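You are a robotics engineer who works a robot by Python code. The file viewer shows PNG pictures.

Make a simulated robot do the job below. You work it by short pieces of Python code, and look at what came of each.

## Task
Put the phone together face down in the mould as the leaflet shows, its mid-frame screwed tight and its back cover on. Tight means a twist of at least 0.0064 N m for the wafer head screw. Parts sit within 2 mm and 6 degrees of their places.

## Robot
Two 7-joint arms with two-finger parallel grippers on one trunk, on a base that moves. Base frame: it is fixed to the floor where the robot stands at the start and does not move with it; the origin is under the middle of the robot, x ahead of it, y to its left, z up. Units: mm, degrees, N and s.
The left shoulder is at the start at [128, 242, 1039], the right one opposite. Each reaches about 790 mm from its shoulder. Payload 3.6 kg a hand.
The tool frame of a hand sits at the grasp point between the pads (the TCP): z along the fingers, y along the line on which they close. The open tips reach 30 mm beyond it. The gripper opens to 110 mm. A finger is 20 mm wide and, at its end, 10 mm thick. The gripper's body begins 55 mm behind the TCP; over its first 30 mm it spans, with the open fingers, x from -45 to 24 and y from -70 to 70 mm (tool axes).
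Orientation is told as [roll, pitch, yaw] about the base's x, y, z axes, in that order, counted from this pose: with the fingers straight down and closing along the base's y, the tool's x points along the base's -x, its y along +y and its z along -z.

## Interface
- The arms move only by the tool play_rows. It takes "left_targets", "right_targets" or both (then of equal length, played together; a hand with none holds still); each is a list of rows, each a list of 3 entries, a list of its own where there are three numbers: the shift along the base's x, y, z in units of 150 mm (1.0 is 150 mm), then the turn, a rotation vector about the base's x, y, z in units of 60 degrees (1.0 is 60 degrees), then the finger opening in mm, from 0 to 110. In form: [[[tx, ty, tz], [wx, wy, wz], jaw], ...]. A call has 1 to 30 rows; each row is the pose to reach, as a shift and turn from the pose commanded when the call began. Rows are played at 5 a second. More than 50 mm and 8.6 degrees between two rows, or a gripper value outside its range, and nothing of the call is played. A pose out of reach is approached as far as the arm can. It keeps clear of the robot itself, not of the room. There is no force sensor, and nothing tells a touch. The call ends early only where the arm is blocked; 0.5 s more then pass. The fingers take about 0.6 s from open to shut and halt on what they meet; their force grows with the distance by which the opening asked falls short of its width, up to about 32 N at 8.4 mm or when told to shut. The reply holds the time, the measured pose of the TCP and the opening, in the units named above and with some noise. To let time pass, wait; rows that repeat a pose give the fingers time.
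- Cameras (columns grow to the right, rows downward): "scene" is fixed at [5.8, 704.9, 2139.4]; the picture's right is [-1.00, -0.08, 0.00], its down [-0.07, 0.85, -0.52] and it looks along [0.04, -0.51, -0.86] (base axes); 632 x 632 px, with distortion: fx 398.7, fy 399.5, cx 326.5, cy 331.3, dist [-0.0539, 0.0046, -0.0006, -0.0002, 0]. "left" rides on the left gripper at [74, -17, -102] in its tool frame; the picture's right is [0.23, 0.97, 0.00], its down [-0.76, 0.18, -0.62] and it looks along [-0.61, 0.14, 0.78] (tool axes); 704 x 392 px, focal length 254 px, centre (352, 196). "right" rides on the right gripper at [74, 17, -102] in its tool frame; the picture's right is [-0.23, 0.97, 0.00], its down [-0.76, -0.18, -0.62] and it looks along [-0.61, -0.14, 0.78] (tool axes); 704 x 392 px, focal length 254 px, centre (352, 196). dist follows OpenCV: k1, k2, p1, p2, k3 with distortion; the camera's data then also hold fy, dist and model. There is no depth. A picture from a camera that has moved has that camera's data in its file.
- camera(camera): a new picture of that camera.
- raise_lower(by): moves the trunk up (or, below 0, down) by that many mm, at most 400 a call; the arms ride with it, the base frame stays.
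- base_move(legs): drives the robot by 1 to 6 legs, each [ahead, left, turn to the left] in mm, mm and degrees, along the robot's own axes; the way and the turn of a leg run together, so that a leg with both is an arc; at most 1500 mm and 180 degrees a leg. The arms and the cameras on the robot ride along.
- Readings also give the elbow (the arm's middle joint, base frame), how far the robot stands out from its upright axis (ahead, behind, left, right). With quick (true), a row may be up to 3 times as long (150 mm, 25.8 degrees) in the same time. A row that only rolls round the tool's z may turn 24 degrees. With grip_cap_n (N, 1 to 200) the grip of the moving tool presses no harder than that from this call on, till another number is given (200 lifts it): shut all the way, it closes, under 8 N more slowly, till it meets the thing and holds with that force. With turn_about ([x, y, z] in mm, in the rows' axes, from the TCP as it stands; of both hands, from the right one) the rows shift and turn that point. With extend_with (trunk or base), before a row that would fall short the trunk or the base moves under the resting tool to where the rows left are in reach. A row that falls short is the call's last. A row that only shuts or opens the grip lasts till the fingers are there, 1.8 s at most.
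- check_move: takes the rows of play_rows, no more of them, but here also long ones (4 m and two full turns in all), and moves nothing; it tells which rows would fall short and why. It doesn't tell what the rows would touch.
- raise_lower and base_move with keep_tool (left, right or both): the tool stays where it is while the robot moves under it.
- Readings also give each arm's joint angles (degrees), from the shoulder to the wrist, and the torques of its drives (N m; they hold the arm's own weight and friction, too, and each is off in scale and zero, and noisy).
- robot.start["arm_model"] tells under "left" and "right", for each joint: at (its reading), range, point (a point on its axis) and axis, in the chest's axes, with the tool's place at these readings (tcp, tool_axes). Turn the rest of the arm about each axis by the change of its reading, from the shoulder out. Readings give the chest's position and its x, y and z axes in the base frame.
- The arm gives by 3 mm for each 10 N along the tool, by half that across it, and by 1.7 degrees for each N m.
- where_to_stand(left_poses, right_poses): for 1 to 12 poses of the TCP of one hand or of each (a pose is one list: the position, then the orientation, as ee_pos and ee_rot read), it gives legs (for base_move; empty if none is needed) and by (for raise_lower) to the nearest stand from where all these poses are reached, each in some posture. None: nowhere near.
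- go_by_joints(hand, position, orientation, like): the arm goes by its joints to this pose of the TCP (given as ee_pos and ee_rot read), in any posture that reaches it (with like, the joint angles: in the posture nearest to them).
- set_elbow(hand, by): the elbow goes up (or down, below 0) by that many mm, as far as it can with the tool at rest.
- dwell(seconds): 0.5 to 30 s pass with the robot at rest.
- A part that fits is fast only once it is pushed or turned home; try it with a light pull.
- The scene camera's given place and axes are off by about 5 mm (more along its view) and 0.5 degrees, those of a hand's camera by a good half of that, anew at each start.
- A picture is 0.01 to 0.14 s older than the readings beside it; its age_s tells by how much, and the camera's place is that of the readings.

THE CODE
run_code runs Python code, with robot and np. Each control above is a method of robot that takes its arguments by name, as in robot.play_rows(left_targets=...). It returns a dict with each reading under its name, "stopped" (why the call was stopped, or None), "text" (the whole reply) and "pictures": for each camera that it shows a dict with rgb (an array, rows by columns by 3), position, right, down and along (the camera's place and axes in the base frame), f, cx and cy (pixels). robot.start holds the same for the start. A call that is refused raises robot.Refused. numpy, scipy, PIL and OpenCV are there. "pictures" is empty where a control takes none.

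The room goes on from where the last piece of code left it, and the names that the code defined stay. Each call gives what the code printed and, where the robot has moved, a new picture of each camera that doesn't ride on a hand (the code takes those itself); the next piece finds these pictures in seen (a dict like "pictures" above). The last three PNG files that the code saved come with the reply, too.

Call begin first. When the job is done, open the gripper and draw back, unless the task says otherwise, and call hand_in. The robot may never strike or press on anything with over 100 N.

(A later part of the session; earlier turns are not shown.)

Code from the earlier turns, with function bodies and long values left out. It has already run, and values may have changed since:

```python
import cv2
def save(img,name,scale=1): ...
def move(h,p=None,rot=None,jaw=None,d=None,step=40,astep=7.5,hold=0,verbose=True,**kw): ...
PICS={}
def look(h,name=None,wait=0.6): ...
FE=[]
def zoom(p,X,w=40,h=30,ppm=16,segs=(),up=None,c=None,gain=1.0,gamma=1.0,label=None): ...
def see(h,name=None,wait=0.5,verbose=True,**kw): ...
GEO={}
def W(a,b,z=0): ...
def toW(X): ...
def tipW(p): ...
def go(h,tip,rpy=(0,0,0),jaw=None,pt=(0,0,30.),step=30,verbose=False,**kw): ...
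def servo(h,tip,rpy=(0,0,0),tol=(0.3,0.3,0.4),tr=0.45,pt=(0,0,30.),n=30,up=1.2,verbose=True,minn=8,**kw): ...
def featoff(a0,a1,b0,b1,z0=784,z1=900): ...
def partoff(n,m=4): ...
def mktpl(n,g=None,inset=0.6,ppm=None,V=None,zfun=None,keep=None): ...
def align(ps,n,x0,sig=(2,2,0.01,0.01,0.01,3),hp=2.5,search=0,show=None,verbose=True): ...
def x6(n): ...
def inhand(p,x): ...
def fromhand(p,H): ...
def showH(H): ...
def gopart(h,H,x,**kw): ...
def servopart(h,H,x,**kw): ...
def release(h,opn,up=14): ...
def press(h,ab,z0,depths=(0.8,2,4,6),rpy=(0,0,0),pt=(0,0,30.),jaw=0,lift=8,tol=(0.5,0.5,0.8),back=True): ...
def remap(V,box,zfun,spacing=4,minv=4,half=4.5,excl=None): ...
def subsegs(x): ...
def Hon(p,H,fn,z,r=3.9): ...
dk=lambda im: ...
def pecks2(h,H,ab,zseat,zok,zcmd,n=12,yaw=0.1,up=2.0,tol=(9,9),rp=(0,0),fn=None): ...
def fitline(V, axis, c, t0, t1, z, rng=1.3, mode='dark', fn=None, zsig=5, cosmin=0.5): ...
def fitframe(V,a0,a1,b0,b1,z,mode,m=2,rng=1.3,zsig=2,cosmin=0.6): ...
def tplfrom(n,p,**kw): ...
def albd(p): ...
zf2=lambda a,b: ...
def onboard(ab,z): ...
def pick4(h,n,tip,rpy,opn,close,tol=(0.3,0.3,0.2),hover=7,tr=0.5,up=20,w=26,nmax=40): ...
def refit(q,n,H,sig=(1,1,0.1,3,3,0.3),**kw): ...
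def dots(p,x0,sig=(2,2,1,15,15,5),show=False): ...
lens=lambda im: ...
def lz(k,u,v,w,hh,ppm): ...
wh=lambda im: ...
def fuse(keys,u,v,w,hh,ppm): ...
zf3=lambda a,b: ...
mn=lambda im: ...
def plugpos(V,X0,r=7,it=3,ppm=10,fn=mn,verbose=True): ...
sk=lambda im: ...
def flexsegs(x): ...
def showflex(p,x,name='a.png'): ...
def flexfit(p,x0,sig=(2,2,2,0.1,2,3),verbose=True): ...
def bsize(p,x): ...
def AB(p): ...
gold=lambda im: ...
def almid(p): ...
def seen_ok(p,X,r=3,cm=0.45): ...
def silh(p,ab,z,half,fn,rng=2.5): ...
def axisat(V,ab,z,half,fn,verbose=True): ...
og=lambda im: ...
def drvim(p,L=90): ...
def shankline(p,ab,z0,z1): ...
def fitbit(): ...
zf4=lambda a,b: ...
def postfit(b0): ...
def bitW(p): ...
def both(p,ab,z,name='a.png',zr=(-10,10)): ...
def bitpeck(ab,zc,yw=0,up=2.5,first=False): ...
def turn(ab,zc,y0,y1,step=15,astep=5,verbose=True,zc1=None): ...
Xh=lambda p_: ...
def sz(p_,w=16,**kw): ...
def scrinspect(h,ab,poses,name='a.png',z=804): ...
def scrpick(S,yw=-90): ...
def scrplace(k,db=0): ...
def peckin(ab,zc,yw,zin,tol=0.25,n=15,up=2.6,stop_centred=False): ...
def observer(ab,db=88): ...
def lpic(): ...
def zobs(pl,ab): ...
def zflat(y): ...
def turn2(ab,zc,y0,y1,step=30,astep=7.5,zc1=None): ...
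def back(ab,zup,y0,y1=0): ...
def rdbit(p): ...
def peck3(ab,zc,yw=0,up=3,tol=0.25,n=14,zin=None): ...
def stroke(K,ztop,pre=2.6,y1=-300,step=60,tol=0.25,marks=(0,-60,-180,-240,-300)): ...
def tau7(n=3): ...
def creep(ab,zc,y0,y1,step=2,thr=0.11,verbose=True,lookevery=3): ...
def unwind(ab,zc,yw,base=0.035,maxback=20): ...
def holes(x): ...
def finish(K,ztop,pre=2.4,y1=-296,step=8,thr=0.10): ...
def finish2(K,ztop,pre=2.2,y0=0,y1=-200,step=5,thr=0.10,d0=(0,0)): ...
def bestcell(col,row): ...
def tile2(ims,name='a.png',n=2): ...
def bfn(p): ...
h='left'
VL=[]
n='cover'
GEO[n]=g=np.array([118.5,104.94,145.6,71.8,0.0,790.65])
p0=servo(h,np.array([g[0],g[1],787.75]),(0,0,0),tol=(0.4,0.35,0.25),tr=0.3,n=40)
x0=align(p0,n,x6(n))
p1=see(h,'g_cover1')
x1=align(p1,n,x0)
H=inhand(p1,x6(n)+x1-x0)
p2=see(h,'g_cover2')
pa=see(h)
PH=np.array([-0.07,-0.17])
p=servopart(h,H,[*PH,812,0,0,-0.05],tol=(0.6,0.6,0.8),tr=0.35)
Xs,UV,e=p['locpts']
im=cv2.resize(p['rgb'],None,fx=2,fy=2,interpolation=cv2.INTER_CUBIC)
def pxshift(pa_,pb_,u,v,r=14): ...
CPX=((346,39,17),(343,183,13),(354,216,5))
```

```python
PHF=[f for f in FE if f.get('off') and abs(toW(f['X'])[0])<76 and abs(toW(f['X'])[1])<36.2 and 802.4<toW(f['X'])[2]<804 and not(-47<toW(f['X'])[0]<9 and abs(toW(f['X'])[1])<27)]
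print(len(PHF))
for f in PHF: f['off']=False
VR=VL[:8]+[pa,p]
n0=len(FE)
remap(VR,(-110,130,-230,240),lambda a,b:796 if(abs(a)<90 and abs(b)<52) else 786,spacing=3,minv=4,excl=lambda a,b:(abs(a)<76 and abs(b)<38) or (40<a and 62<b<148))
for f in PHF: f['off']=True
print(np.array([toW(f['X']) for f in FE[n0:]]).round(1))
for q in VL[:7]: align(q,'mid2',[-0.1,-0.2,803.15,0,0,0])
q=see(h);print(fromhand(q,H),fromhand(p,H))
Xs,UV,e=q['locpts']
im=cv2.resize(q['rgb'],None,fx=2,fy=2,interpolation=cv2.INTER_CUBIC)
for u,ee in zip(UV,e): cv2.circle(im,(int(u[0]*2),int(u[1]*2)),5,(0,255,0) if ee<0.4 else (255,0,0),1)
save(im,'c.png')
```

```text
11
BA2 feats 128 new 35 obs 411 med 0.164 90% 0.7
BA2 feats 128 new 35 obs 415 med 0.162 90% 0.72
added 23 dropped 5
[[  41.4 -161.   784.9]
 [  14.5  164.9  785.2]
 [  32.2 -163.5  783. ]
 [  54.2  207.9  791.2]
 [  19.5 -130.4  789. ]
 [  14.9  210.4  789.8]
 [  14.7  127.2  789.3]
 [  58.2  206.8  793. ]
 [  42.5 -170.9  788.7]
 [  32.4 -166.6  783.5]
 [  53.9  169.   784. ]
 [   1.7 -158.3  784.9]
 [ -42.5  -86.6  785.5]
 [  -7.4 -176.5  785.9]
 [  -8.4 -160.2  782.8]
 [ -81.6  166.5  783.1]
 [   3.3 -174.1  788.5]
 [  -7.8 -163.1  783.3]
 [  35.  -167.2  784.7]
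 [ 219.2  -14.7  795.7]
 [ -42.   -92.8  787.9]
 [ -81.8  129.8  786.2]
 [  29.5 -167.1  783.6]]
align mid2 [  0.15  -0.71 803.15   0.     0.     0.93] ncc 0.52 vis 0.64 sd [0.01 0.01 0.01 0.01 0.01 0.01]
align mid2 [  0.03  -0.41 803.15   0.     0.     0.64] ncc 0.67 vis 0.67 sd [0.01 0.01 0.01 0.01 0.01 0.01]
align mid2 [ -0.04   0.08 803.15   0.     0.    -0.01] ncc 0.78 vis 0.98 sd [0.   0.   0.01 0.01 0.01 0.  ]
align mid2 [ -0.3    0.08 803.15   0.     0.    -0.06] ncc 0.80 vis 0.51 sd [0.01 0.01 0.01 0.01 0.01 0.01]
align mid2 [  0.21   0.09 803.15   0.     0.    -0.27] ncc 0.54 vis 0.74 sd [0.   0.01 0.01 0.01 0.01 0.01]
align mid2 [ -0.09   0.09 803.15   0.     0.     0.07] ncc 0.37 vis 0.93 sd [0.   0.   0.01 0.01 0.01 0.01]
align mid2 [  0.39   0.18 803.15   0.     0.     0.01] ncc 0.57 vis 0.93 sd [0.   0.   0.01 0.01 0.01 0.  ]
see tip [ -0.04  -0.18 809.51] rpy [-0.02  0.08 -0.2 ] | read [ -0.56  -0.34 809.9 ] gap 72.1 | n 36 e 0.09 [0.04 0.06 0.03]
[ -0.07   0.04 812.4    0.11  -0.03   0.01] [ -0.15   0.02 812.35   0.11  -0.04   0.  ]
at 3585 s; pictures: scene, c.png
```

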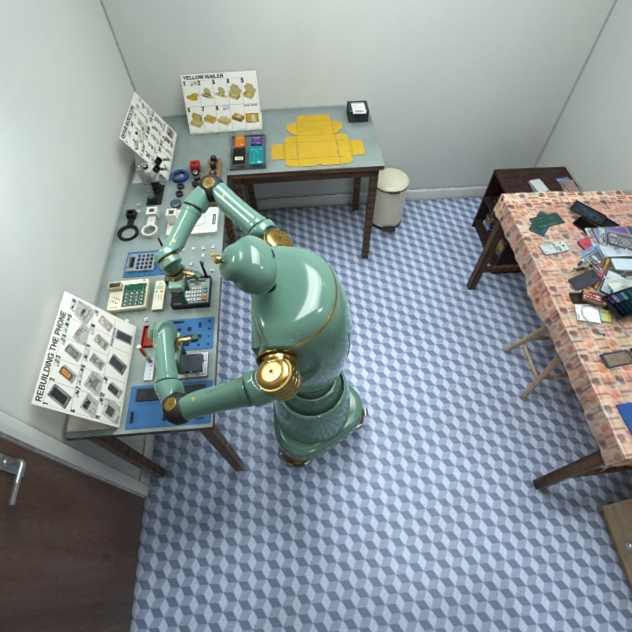

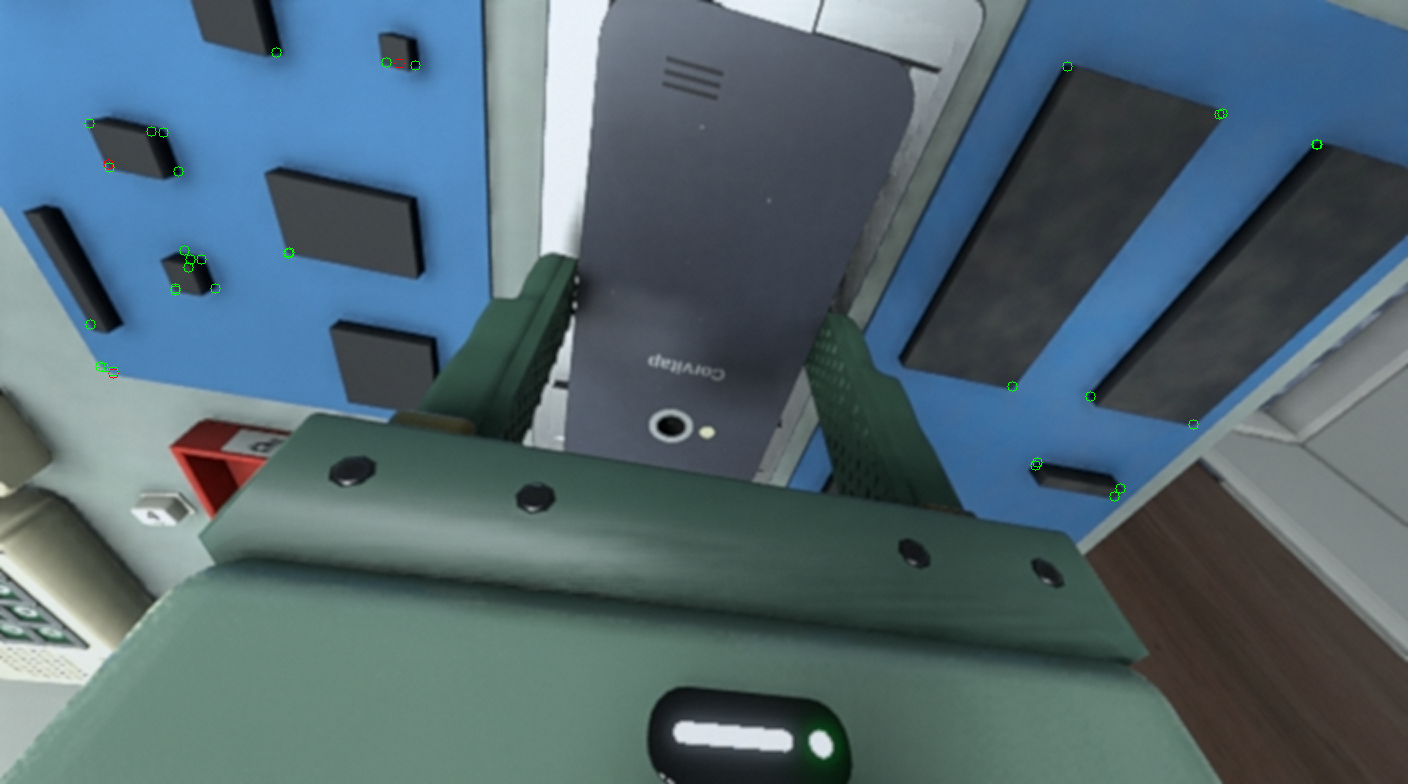

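```python
PH=np.array([-0.04,0.05])
p=servopart(h,H,[*PH,807.5,0,0,-0.01],tol=(0.5,0.5,0.6),tr=0.22,n=40)
def cfn(p): return 'px '+' '.join('%.2f,%.2f'%pxshift(p1,p,*c)[:2] for c in CPX)
p,x,ok=pecks2(h,H,PH,804.1,0.9,0.5,n=10,yaw=-0.01,up=2.8,tol=(0.35,0.35),fn=cfn);print(ok)
save(cv2.resize(p['rgb'],None,fx=2,fy=2,interpolation=cv2.INTER_CUBIC),'c.png')
```

```text
servo left tries 1 ok True at [  0.22  -0.02 807.21] err [ 0.26 -0.07 -0.29] rot [ 0.12 -0.03  0.02] gap 72.1 n 36 sd [0.03 0.06 0.03]
  try 0 off [0.27 0.48] z above seat 1.02 rpy [ 0.06 -0.    0.07] gap 72.1 n 36 px -0.12,0.00 0.00,0.00 0.00,0.00
  try 1 off [0.23 0.4 ] z above seat 0.88 rpy [ 0.11 -0.06  0.04] gap 72.1 n 36 px 0.00,0.00 0.00,0.00 0.00,0.00
  try 2 off [0.08 0.25] z above seat 0.77 rpy [ 0.12 -0.05  0.01] gap 72.1 n 36 px 0.00,0.00 0.00,0.00 0.00,0.00
True
at 3590 s; pictures: scene, c.png
```

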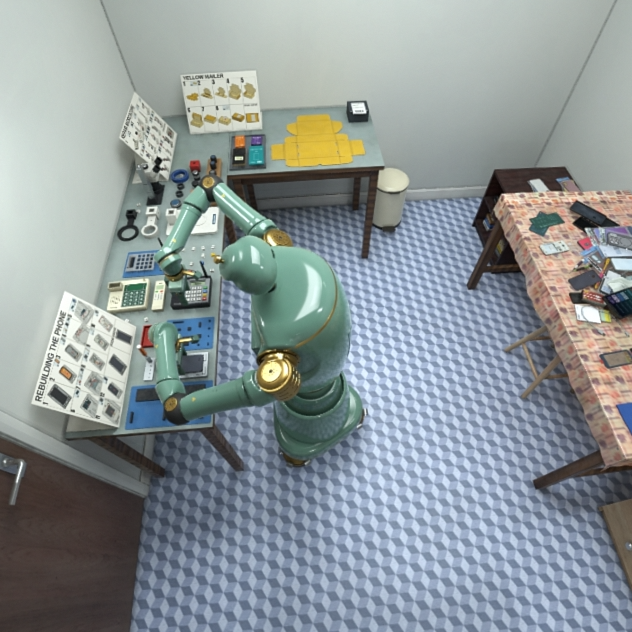

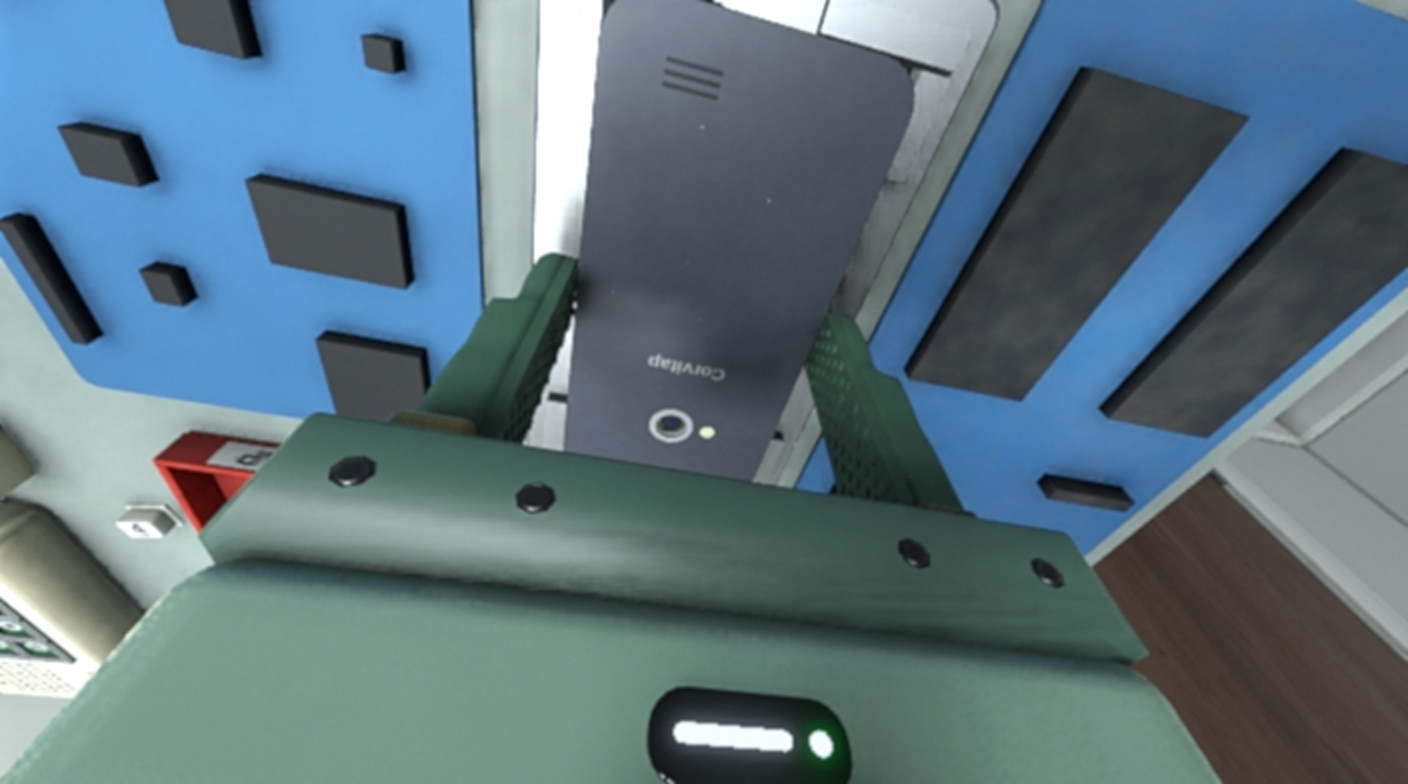

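```python
p,x,ok=pecks2(h,H,PH,804.1,0.9,-1.0,n=14,yaw=-0.01,up=1.0,tol=(0.2,0.2),fn=cfn);print(ok)
```

```text
try 0 off [0.17 0.07] z above seat -0.61 rpy [ 0.14 -0.07  0.03] gap 72.1 n 36 px 0.00,0.00 0.00,0.00 0.00,0.00
True
at 3591 s; pictures: scene
```

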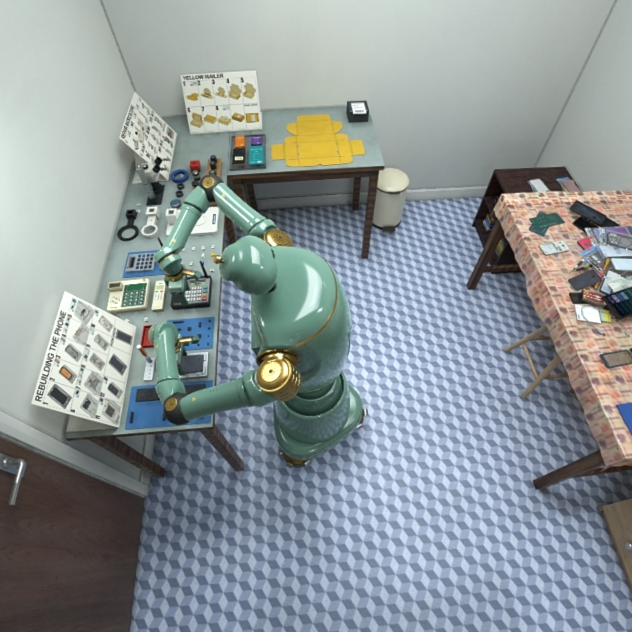

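```python
for zc in(802.4,801.7):
    gopart(h,H,[*PH,zc,0,0,-0.01],step=1);p=see(h,verbose=False);print(zc,fromhand(p,H),cfn(p),p['gap'],p['loc'][:2])
```

```text
802.4 [ -0.06   0.08 803.44   0.12  -0.14   0.03] px -0.12,0.00 0.00,0.00 0.00,0.00 72.1 (36, np.float64(0.1623756996068183))
801.7 [  0.01   0.02 803.4    0.13  -0.1    0.03] px 0.00,0.00 0.00,0.00 0.00,0.00 72.1 (36, np.float64(0.16243895475888304))
at 3593 s; pictures: scene
```

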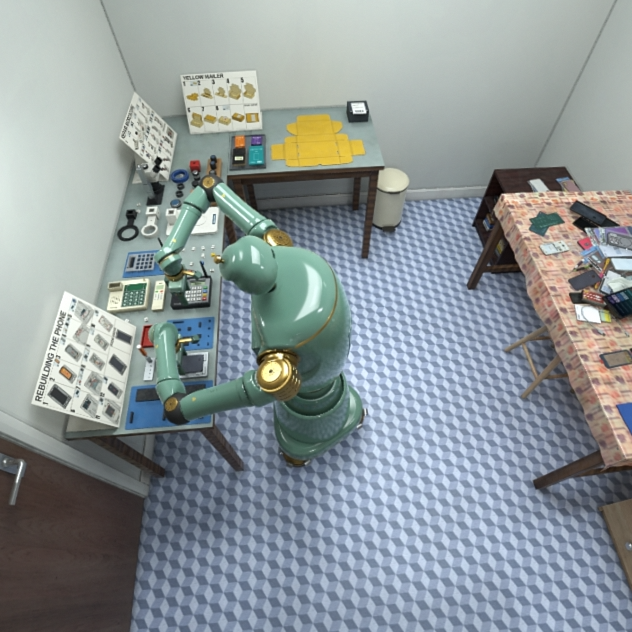

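```python
gopart(h,H,[*PH,802.6,0,0,-0.01],step=1)
p=release(h,79,up=14);p=see(h);x=align(p,n,[*PH,803.5,0,0,0]);align(p,n,x,sig=(1,1,0.5,2,2,1))
move(h,d=[0,0,2],verbose=False,grip_cap_n=200)
for ab_ in((0,0),(-50,0),(58,0)):
    print(ab_);w=press(h,ab_,803.5,depths=(0.8,2.5,5,7) if ab_==(0,0) else (0.8,3,6))
go(h,(0,0,815),(0,0,0),jaw=100);p=see(h);x=align(p,n,[*PH,803.5,0,0,0]);align(p,n,x,sig=(1,1,0.5,2,2,1))
save(cv2.resize(p['rgb'],None,fx=2,fy=2,interpolation=cv2.INTER_CUBIC),'c.png')
```

```text
see tip [  0.05   0.61 813.64] rpy [ 0.01  0.04 -0.18] | read [  0.29   0.78 814.6 ] gap 79.2 | n 38 e 0.14 [0.04 0.06 0.04]
align cover [ -0.15   0.02 803.5    0.     0.    -0.09] ncc 0.93 vis 1.00 sd [0.   0.01 0.01 0.01 0.01 0.01]
align cover [ -0.29  -0.04 803.7    0.19  -0.01  -0.04] ncc 0.93 vis 1.00 sd [0.01 0.01 0.02 0.03 0.02 0.01]
(0, 0)
  press 0.8 [ 0.07 -0.04] z-FL 6.87 rpy [ 0.03  0.12 -0.21]
  press 2.5 [ 0.07 -0.04] z-FL 6.73 rpy [ 0.01 -0.03 -0.21]
  press 5.0 [ 0.07 -0.06] z-FL 6.59 rpy [-0.01 -0.08 -0.21]
  press 7.0 [ 0.08 -0.07] z-FL 6.49 rpy [-0.02 -0.1  -0.2 ]
  eased [ 0.04 -0.05] z-FL 6.86
(-50, 0)
  press 0.8 [-49.81   0.11] z-FL 6.68 rpy [-0.01 -0.01 -0.22]
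  press 3.0 [-49.83  -0.  ] z-FL 6.57 rpy [ 0.14 -0.08 -0.18]
  press 6.0 [-49.81   0.02] z-FL 6.45 rpy [-0.02 -0.14 -0.23]
  eased [-49.79   0.04] z-FL 6.69
(58, 0)
  press 0.8 [57.64  0.3 ] z-FL 6.81 rpy [ 0.03 -0.04 -0.14]
  press 3.0 [57.67  0.24] z-FL 6.72 rpy [ 0.03 -0.08 -0.16]
  press 6.0 [57.68  0.26] z-FL 6.65 rpy [ 0.03 -0.06 -0.18]
  eased [57.69  0.26] z-FL 6.82
see tip [  0.16  -0.7  817.07] rpy [-0.08  0.28 -0.23] | read [ -0.08  -0.74 816.7 ] gap 99.6 | n 39 e 0.17 [0.05 0.07 0.05]
align cover [ -0.08  -0.02 803.5    0.     0.    -0.09] ncc 0.94 vis 1.00 sd [0.   0.01 0.01 0.01 0.01 0.01]
align cover [ -0.28  -0.11 803.78  -0.02  -0.04  -0.02] ncc 0.94 vis 1.00 sd [0.01 0.01 0.02 0.03 0.02 0.01]
at 3628 s; pictures: scene, c.png
```

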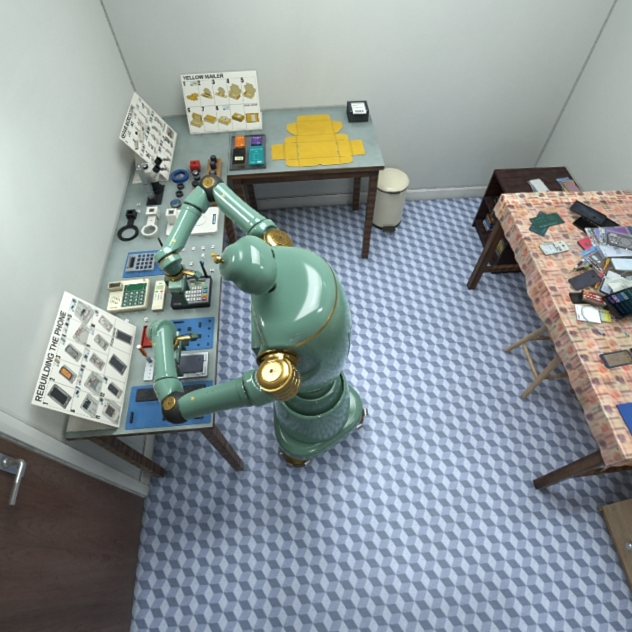

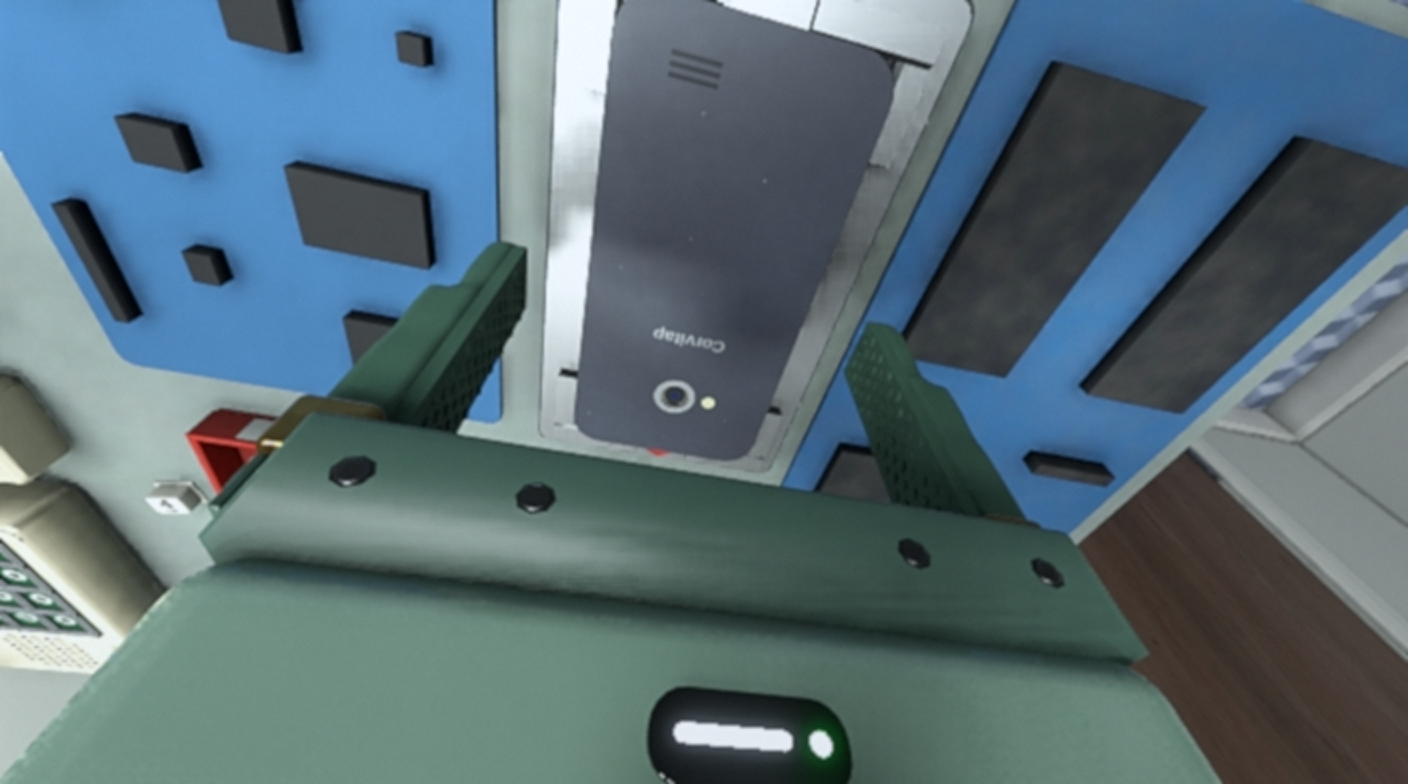

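```python
go(h,(0,0,810),(0,0,0),jaw=79)
pq=servo(h,np.array([-0.1,0,801.2]),(0,0,-0.1),tol=(0.4,0.25,0.3),tr=0.3,n=40)
move(h,jaw=0,hold=4,verbose=False,grip_cap_n=7.5)
def avgpic(k=6):
    q=see(h,verbose=False);A=[q['rgb'].astype(np.float32)]+[robot.camera(camera=h)['pictures'][h]['rgb'].astype(np.float32) for i in range(k-1)]
    q['avg']=np.mean(A,0);print('tip',tipW(q)[0],tipW(q)[1],'gap',q['gap'],'px',cfn(q),'tau',q['tau']);return q
qa=avgpic();za=tipW(qa)[0][2];Q=[qa]
for i in range(4):
    move(h,d=[0,0,0.6],verbose=False);q=avgpic();Q.append(q)
    if tipW(q)[0][2]-za>0.9: break
def crop(q,u,v,r,k): return np.clip(cv2.resize(q['avg'][v-r:v+r,u-r:u+r],None,fx=k,fy=k,interpolation=cv2.INTER_CUBIC),0,255).astype(np.uint8)
qb=Q[-1]
move(h,d=[0,0,-(tipW(qb)[0][2]-za)-0.5],verbose=False);qc=avgpic()
tile2([crop(q,336,212,14,16) for q in(qa,qb,qc)]+[crop(q,445,32,28,8) for q in(qa,qb,qc)],'a.png',3)
```

```text
servo left tries 1 ok True at [ -0.21   0.14 800.95] err [-0.11  0.14 -0.25] rot [-0.1   0.28 -0.12] gap 78.6 n 36 sd [0.04 0.06 0.04]
tip [ -0.34  -0.05 801.04] [-0.11 -0.14 -0.24] gap 72.1 px px -0.38,0.75 0.00,-0.12 0.00,-0.25 tau [20.53 -1.33  6.59  1.28  0.19 -0.22 -0.1 ]
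tip [ -0.39  -0.03 801.98] [-0.09 -0.2  -0.2 ] gap 72.1 px px -0.38,0.75 0.00,-0.12 0.00,-0.25 tau [21.73 -1.49  6.58  1.72  0.36 -0.17 -0.07]
tip [ -0.35  -0.31 801.02] [-0.11 -0.16 -0.24] gap 72.1 px px -0.38,0.75 0.00,-0.12 0.00,-0.25 tau [19.89 -0.62  6.16  1.37  0.27 -0.14 -0.07]
at 3634 s; pictures: scene, a.png
```

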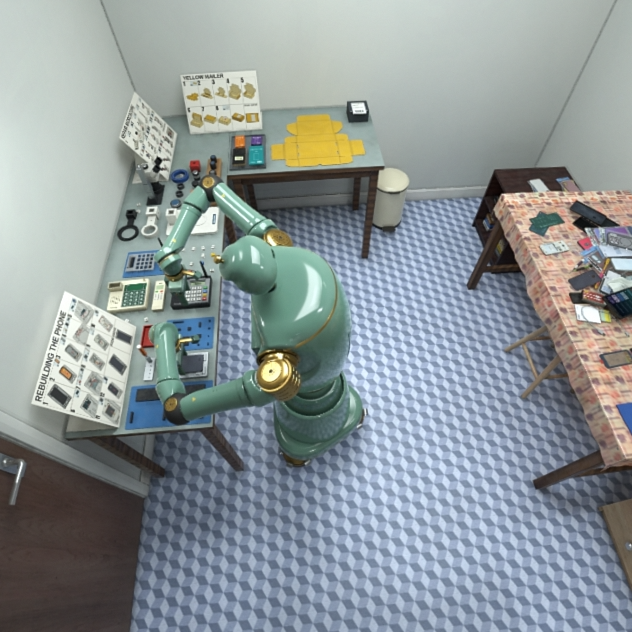

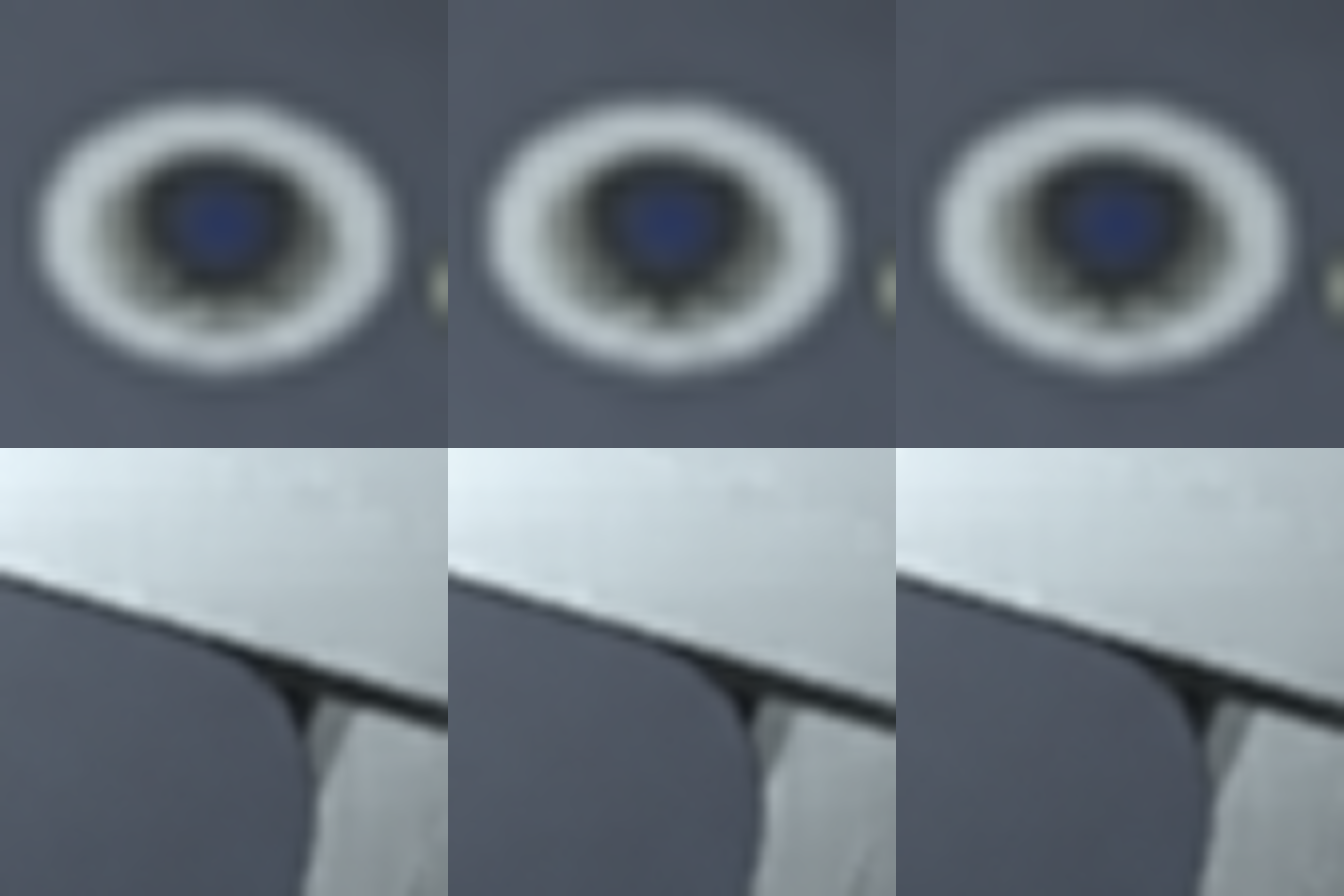

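```python
p=release(h,80,up=14)
move(h,d=[0,0,2],verbose=False,grip_cap_n=200)
w=press(h,(0,0),803.7,depths=(0.8,2.5,4))
VF=[]
for tip,r_ in(((0,0,820),(0,0,0)),((0,10,830),(0,0,-90)),((0,70,835),(0,-25,-90)),((0,112,830),(0,-48,-90))):
    go(h,tip,r_,jaw=100,step=20);VF.append(see(h,cosmin=0.3))
for q in VF[:2]: align(q,n,[*PH,803.7,0,0,0],sig=(1,1,0.5,2,2,1))
tile2([zoom(VF[1],W(0,0,803),190,110,7,gamma=0.8),zoom(VF[3],W(0,30,798),190,60,7,gamma=0.6),zoom(VL[8],W(0,30,798),190,60,7,gamma=0.6)],'a.png',1) 
```

```text
press 0.8 [0.08 0.08] z-FL 6.87 rpy [-0.23 -0.12 -0.26]
  press 2.5 [0.07 0.08] z-FL 6.80 rpy [-0.15 -0.15 -0.26]
  press 4.0 [0.08 0.03] z-FL 6.65 rpy [-0.15 -0.19 -0.27]
  eased [ 0.16 -0.05] z-FL 6.85
see tip [  0.71   0.82 819.19] rpy [-0.12  0.03 -0.14] | read [  0.43   0.35 819.4 ] gap 100.4 | n 39 e 0.18 [0.05 0.07 0.05]
see tip [ -0.07  10.26 829.37] rpy [ -0.16  -0.6  -90.26] | read [ -0.44  10.13 831.  ] gap 100.4 | n 27 e 0.11 [0.11 0.1  0.12]
see tip [ -0.55  69.98 833.82] rpy [ -0.4  -25.47 -89.88] | read [ -0.84  70.3  833.62] gap 100.4 | n 29 e 0.20 [0.28 0.17 0.27]
see tip [ -0.51 111.56 830.17] rpy [ -0.3  -48.44 -89.65] | read [ -1.58 111.57 831.02] gap 100.4 | n None None None
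align cover [ -0.31  -0.09 803.77   0.06  -0.    -0.05] ncc 0.94 vis 1.00 sd [0.01 0.01 0.02 0.03 0.02 0.01]
align cover [ -0.26  -0.37 803.25  -0.1    0.05  -0.3 ] ncc 0.88 vis 0.92 sd [0.01 0.01 0.02 0.03 0.03 0.02]
at 3654 s; pictures: scene
```

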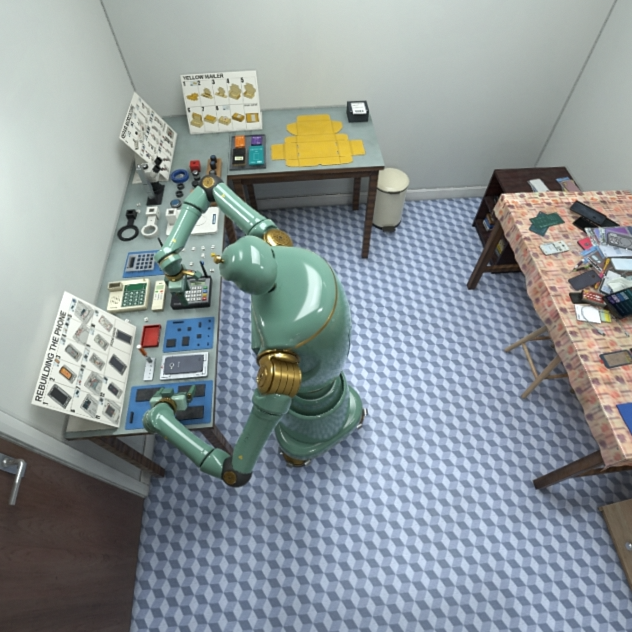

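```python
save(np.vstack([zoom(VF[1],W(0,0,803),190,110,7,gamma=0.8),zoom(VF[3],W(0,30,798),190,50,7,gamma=0.6),zoom(VL[8],W(0,30,798),190,50,7,gamma=0.6)]),'a.png')
go(h,(0,150,880),(0,-30,-80),step=20);go(h,(20,60,960),(0,0,0),step=25);ov=look(h)
go(h,(-30,240,960),(0,0,0),step=30)
go('right',(-30,-240,960),(0,0,0),jaw=100,step=30)
save(cv2.resize(ov['rgb'],None,fx=2,fy=2,interpolation=cv2.INTER_CUBIC),'b.png')
s0=robot.start['pictures']['scene']['rgb'];s1=robot.camera(camera='scene')['pictures']['scene']['rgb']
save(np.hstack([cv2.resize(s[120:450,20:260],None,fx=3.2,fy=3.2,interpolation=cv2.INTER_CUBIC) for s in(s0,s1)]),'c.png')
```

```text
at 3662 s; pictures: scene, a.png, b.png, c.png
```

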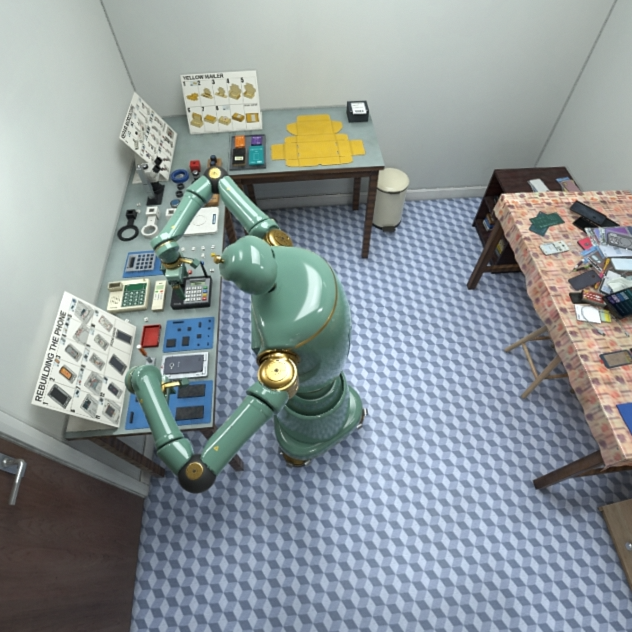

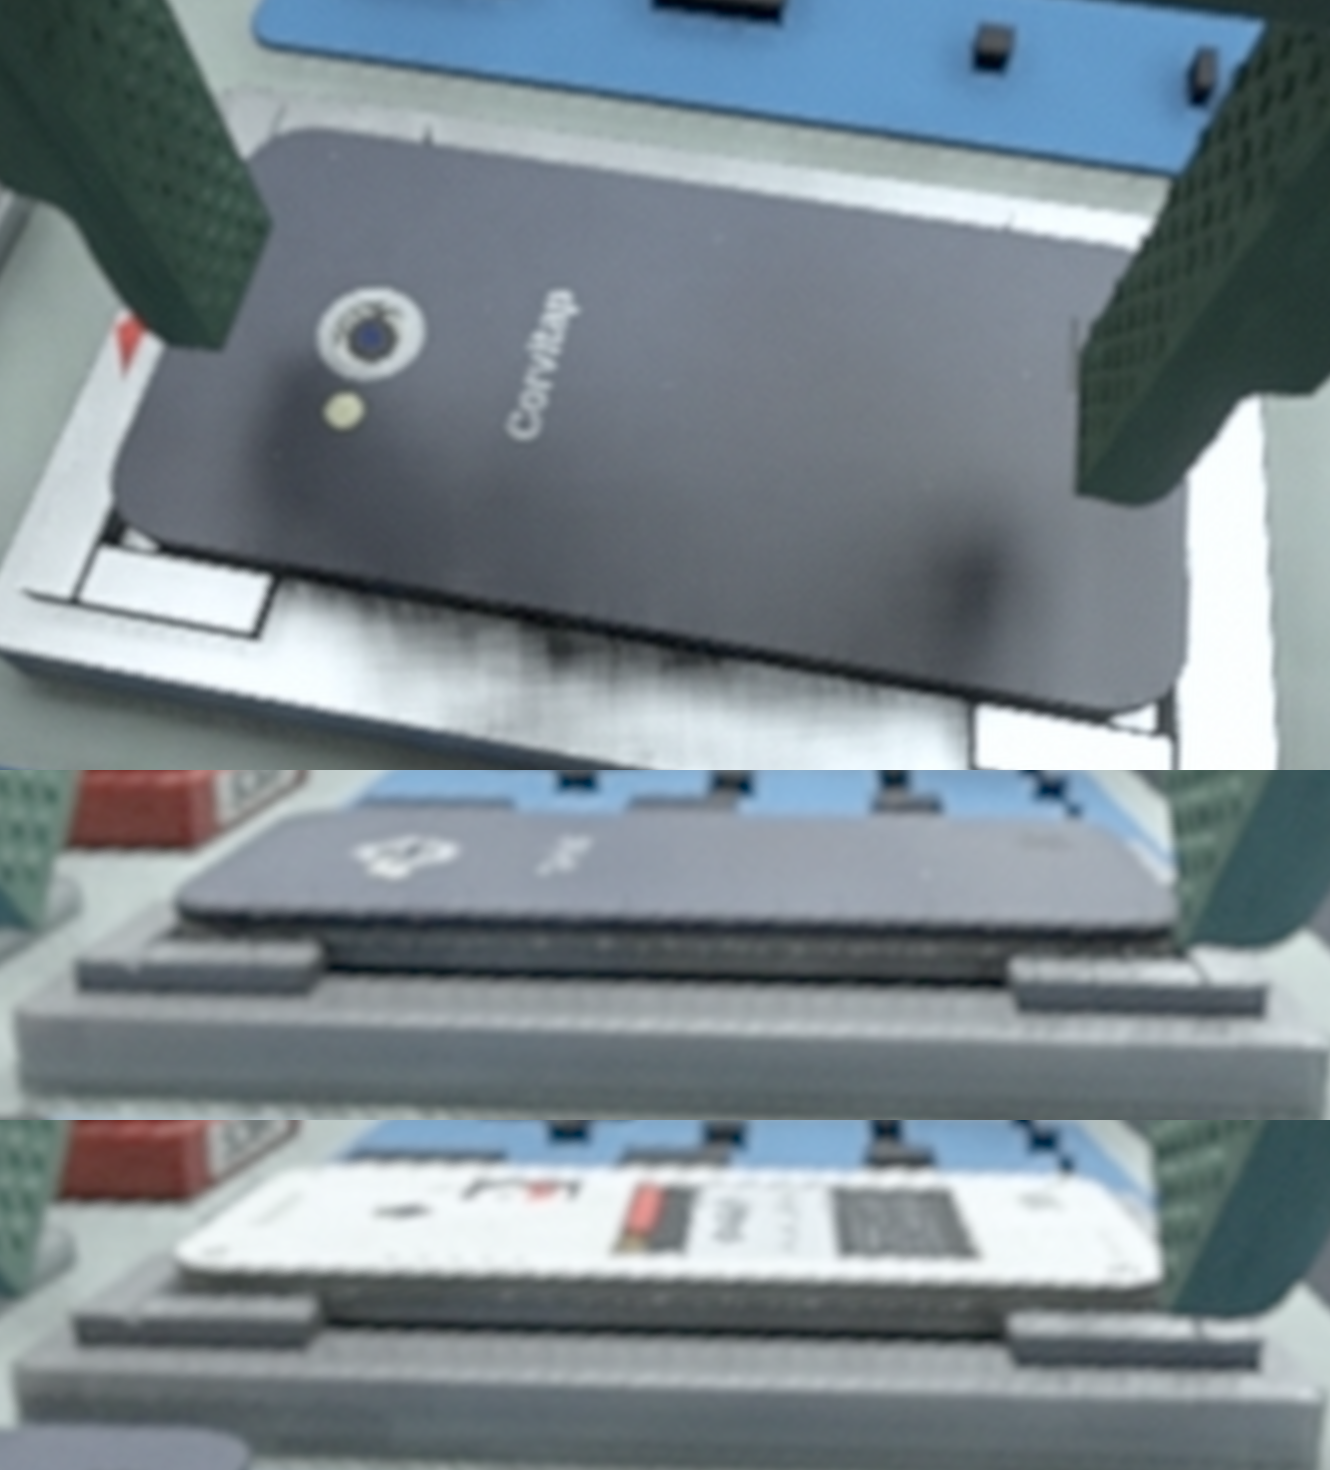

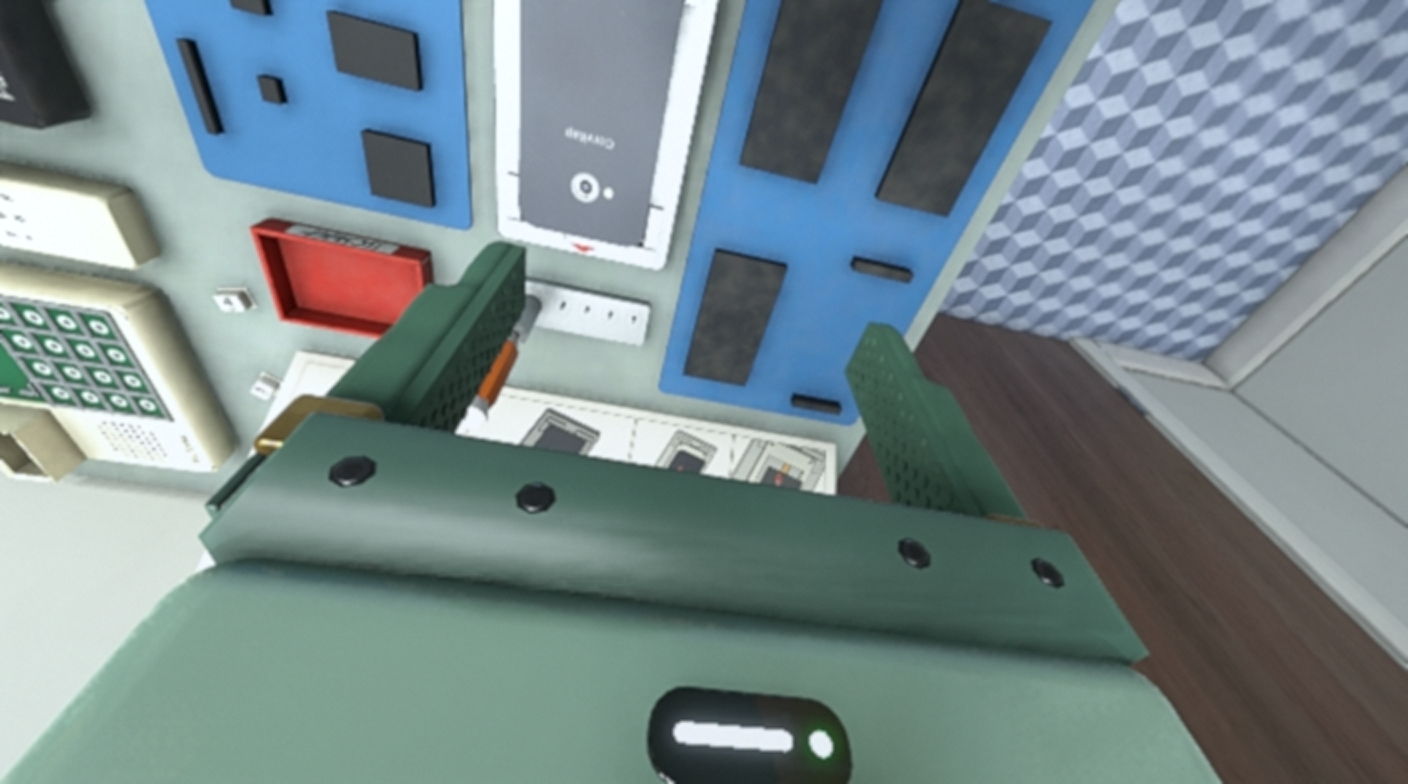

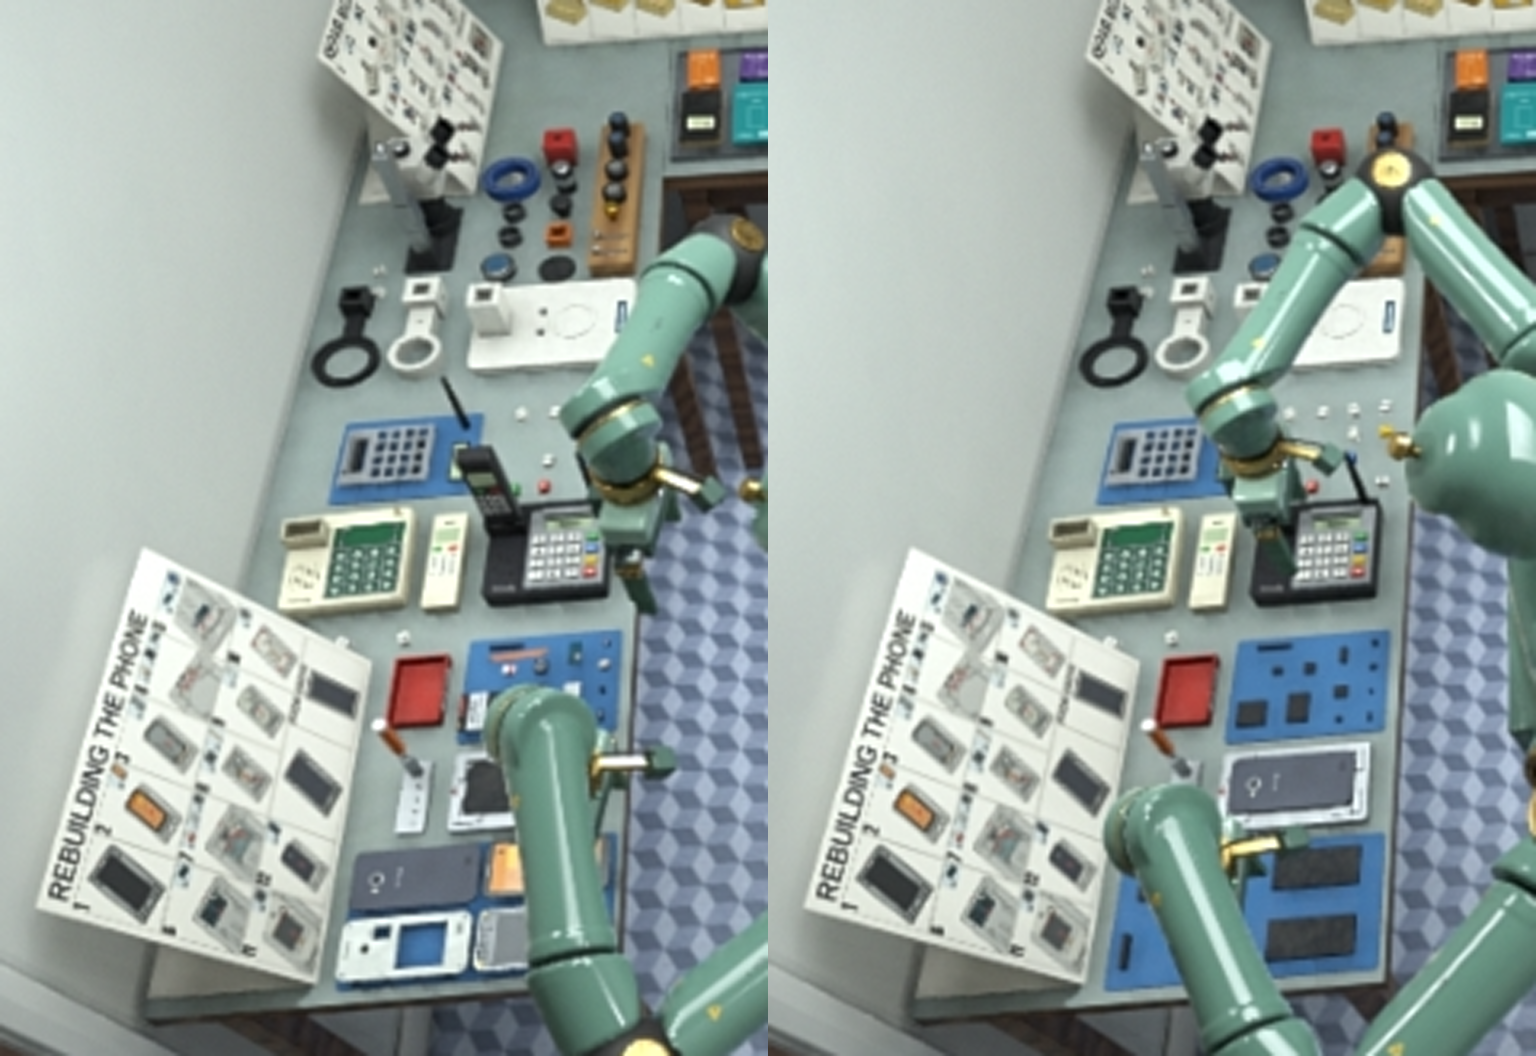

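```python
go('right',(-70,-170,980),(0,0,0),step=25)
r=robot.dwell(seconds=2)
s1=robot.camera(camera='scene')['pictures']['scene']['rgb']
save(np.hstack([cv2.resize(s[120:450,20:260],None,fx=3.2,fy=3.2,interpolation=cv2.INTER_CUBIC) for s in(s0,s1)]),'c.png')
save(cv2.resize(robot.camera(camera='right')['pictures']['right']['rgb'],None,fx=2,fy=2,interpolation=cv2.INTER_CUBIC),'b.png')
print(r['left_finger_gap'],r['right_finger_gap'],r['left_ee_pos'],r['right_ee_pos'])
```

```text
100.4 100.4 [524.5, 315.4, 990.2] [557.9, -95.4, 1010.7]
at 3665 s; pictures: scene, c.png, b.png
```

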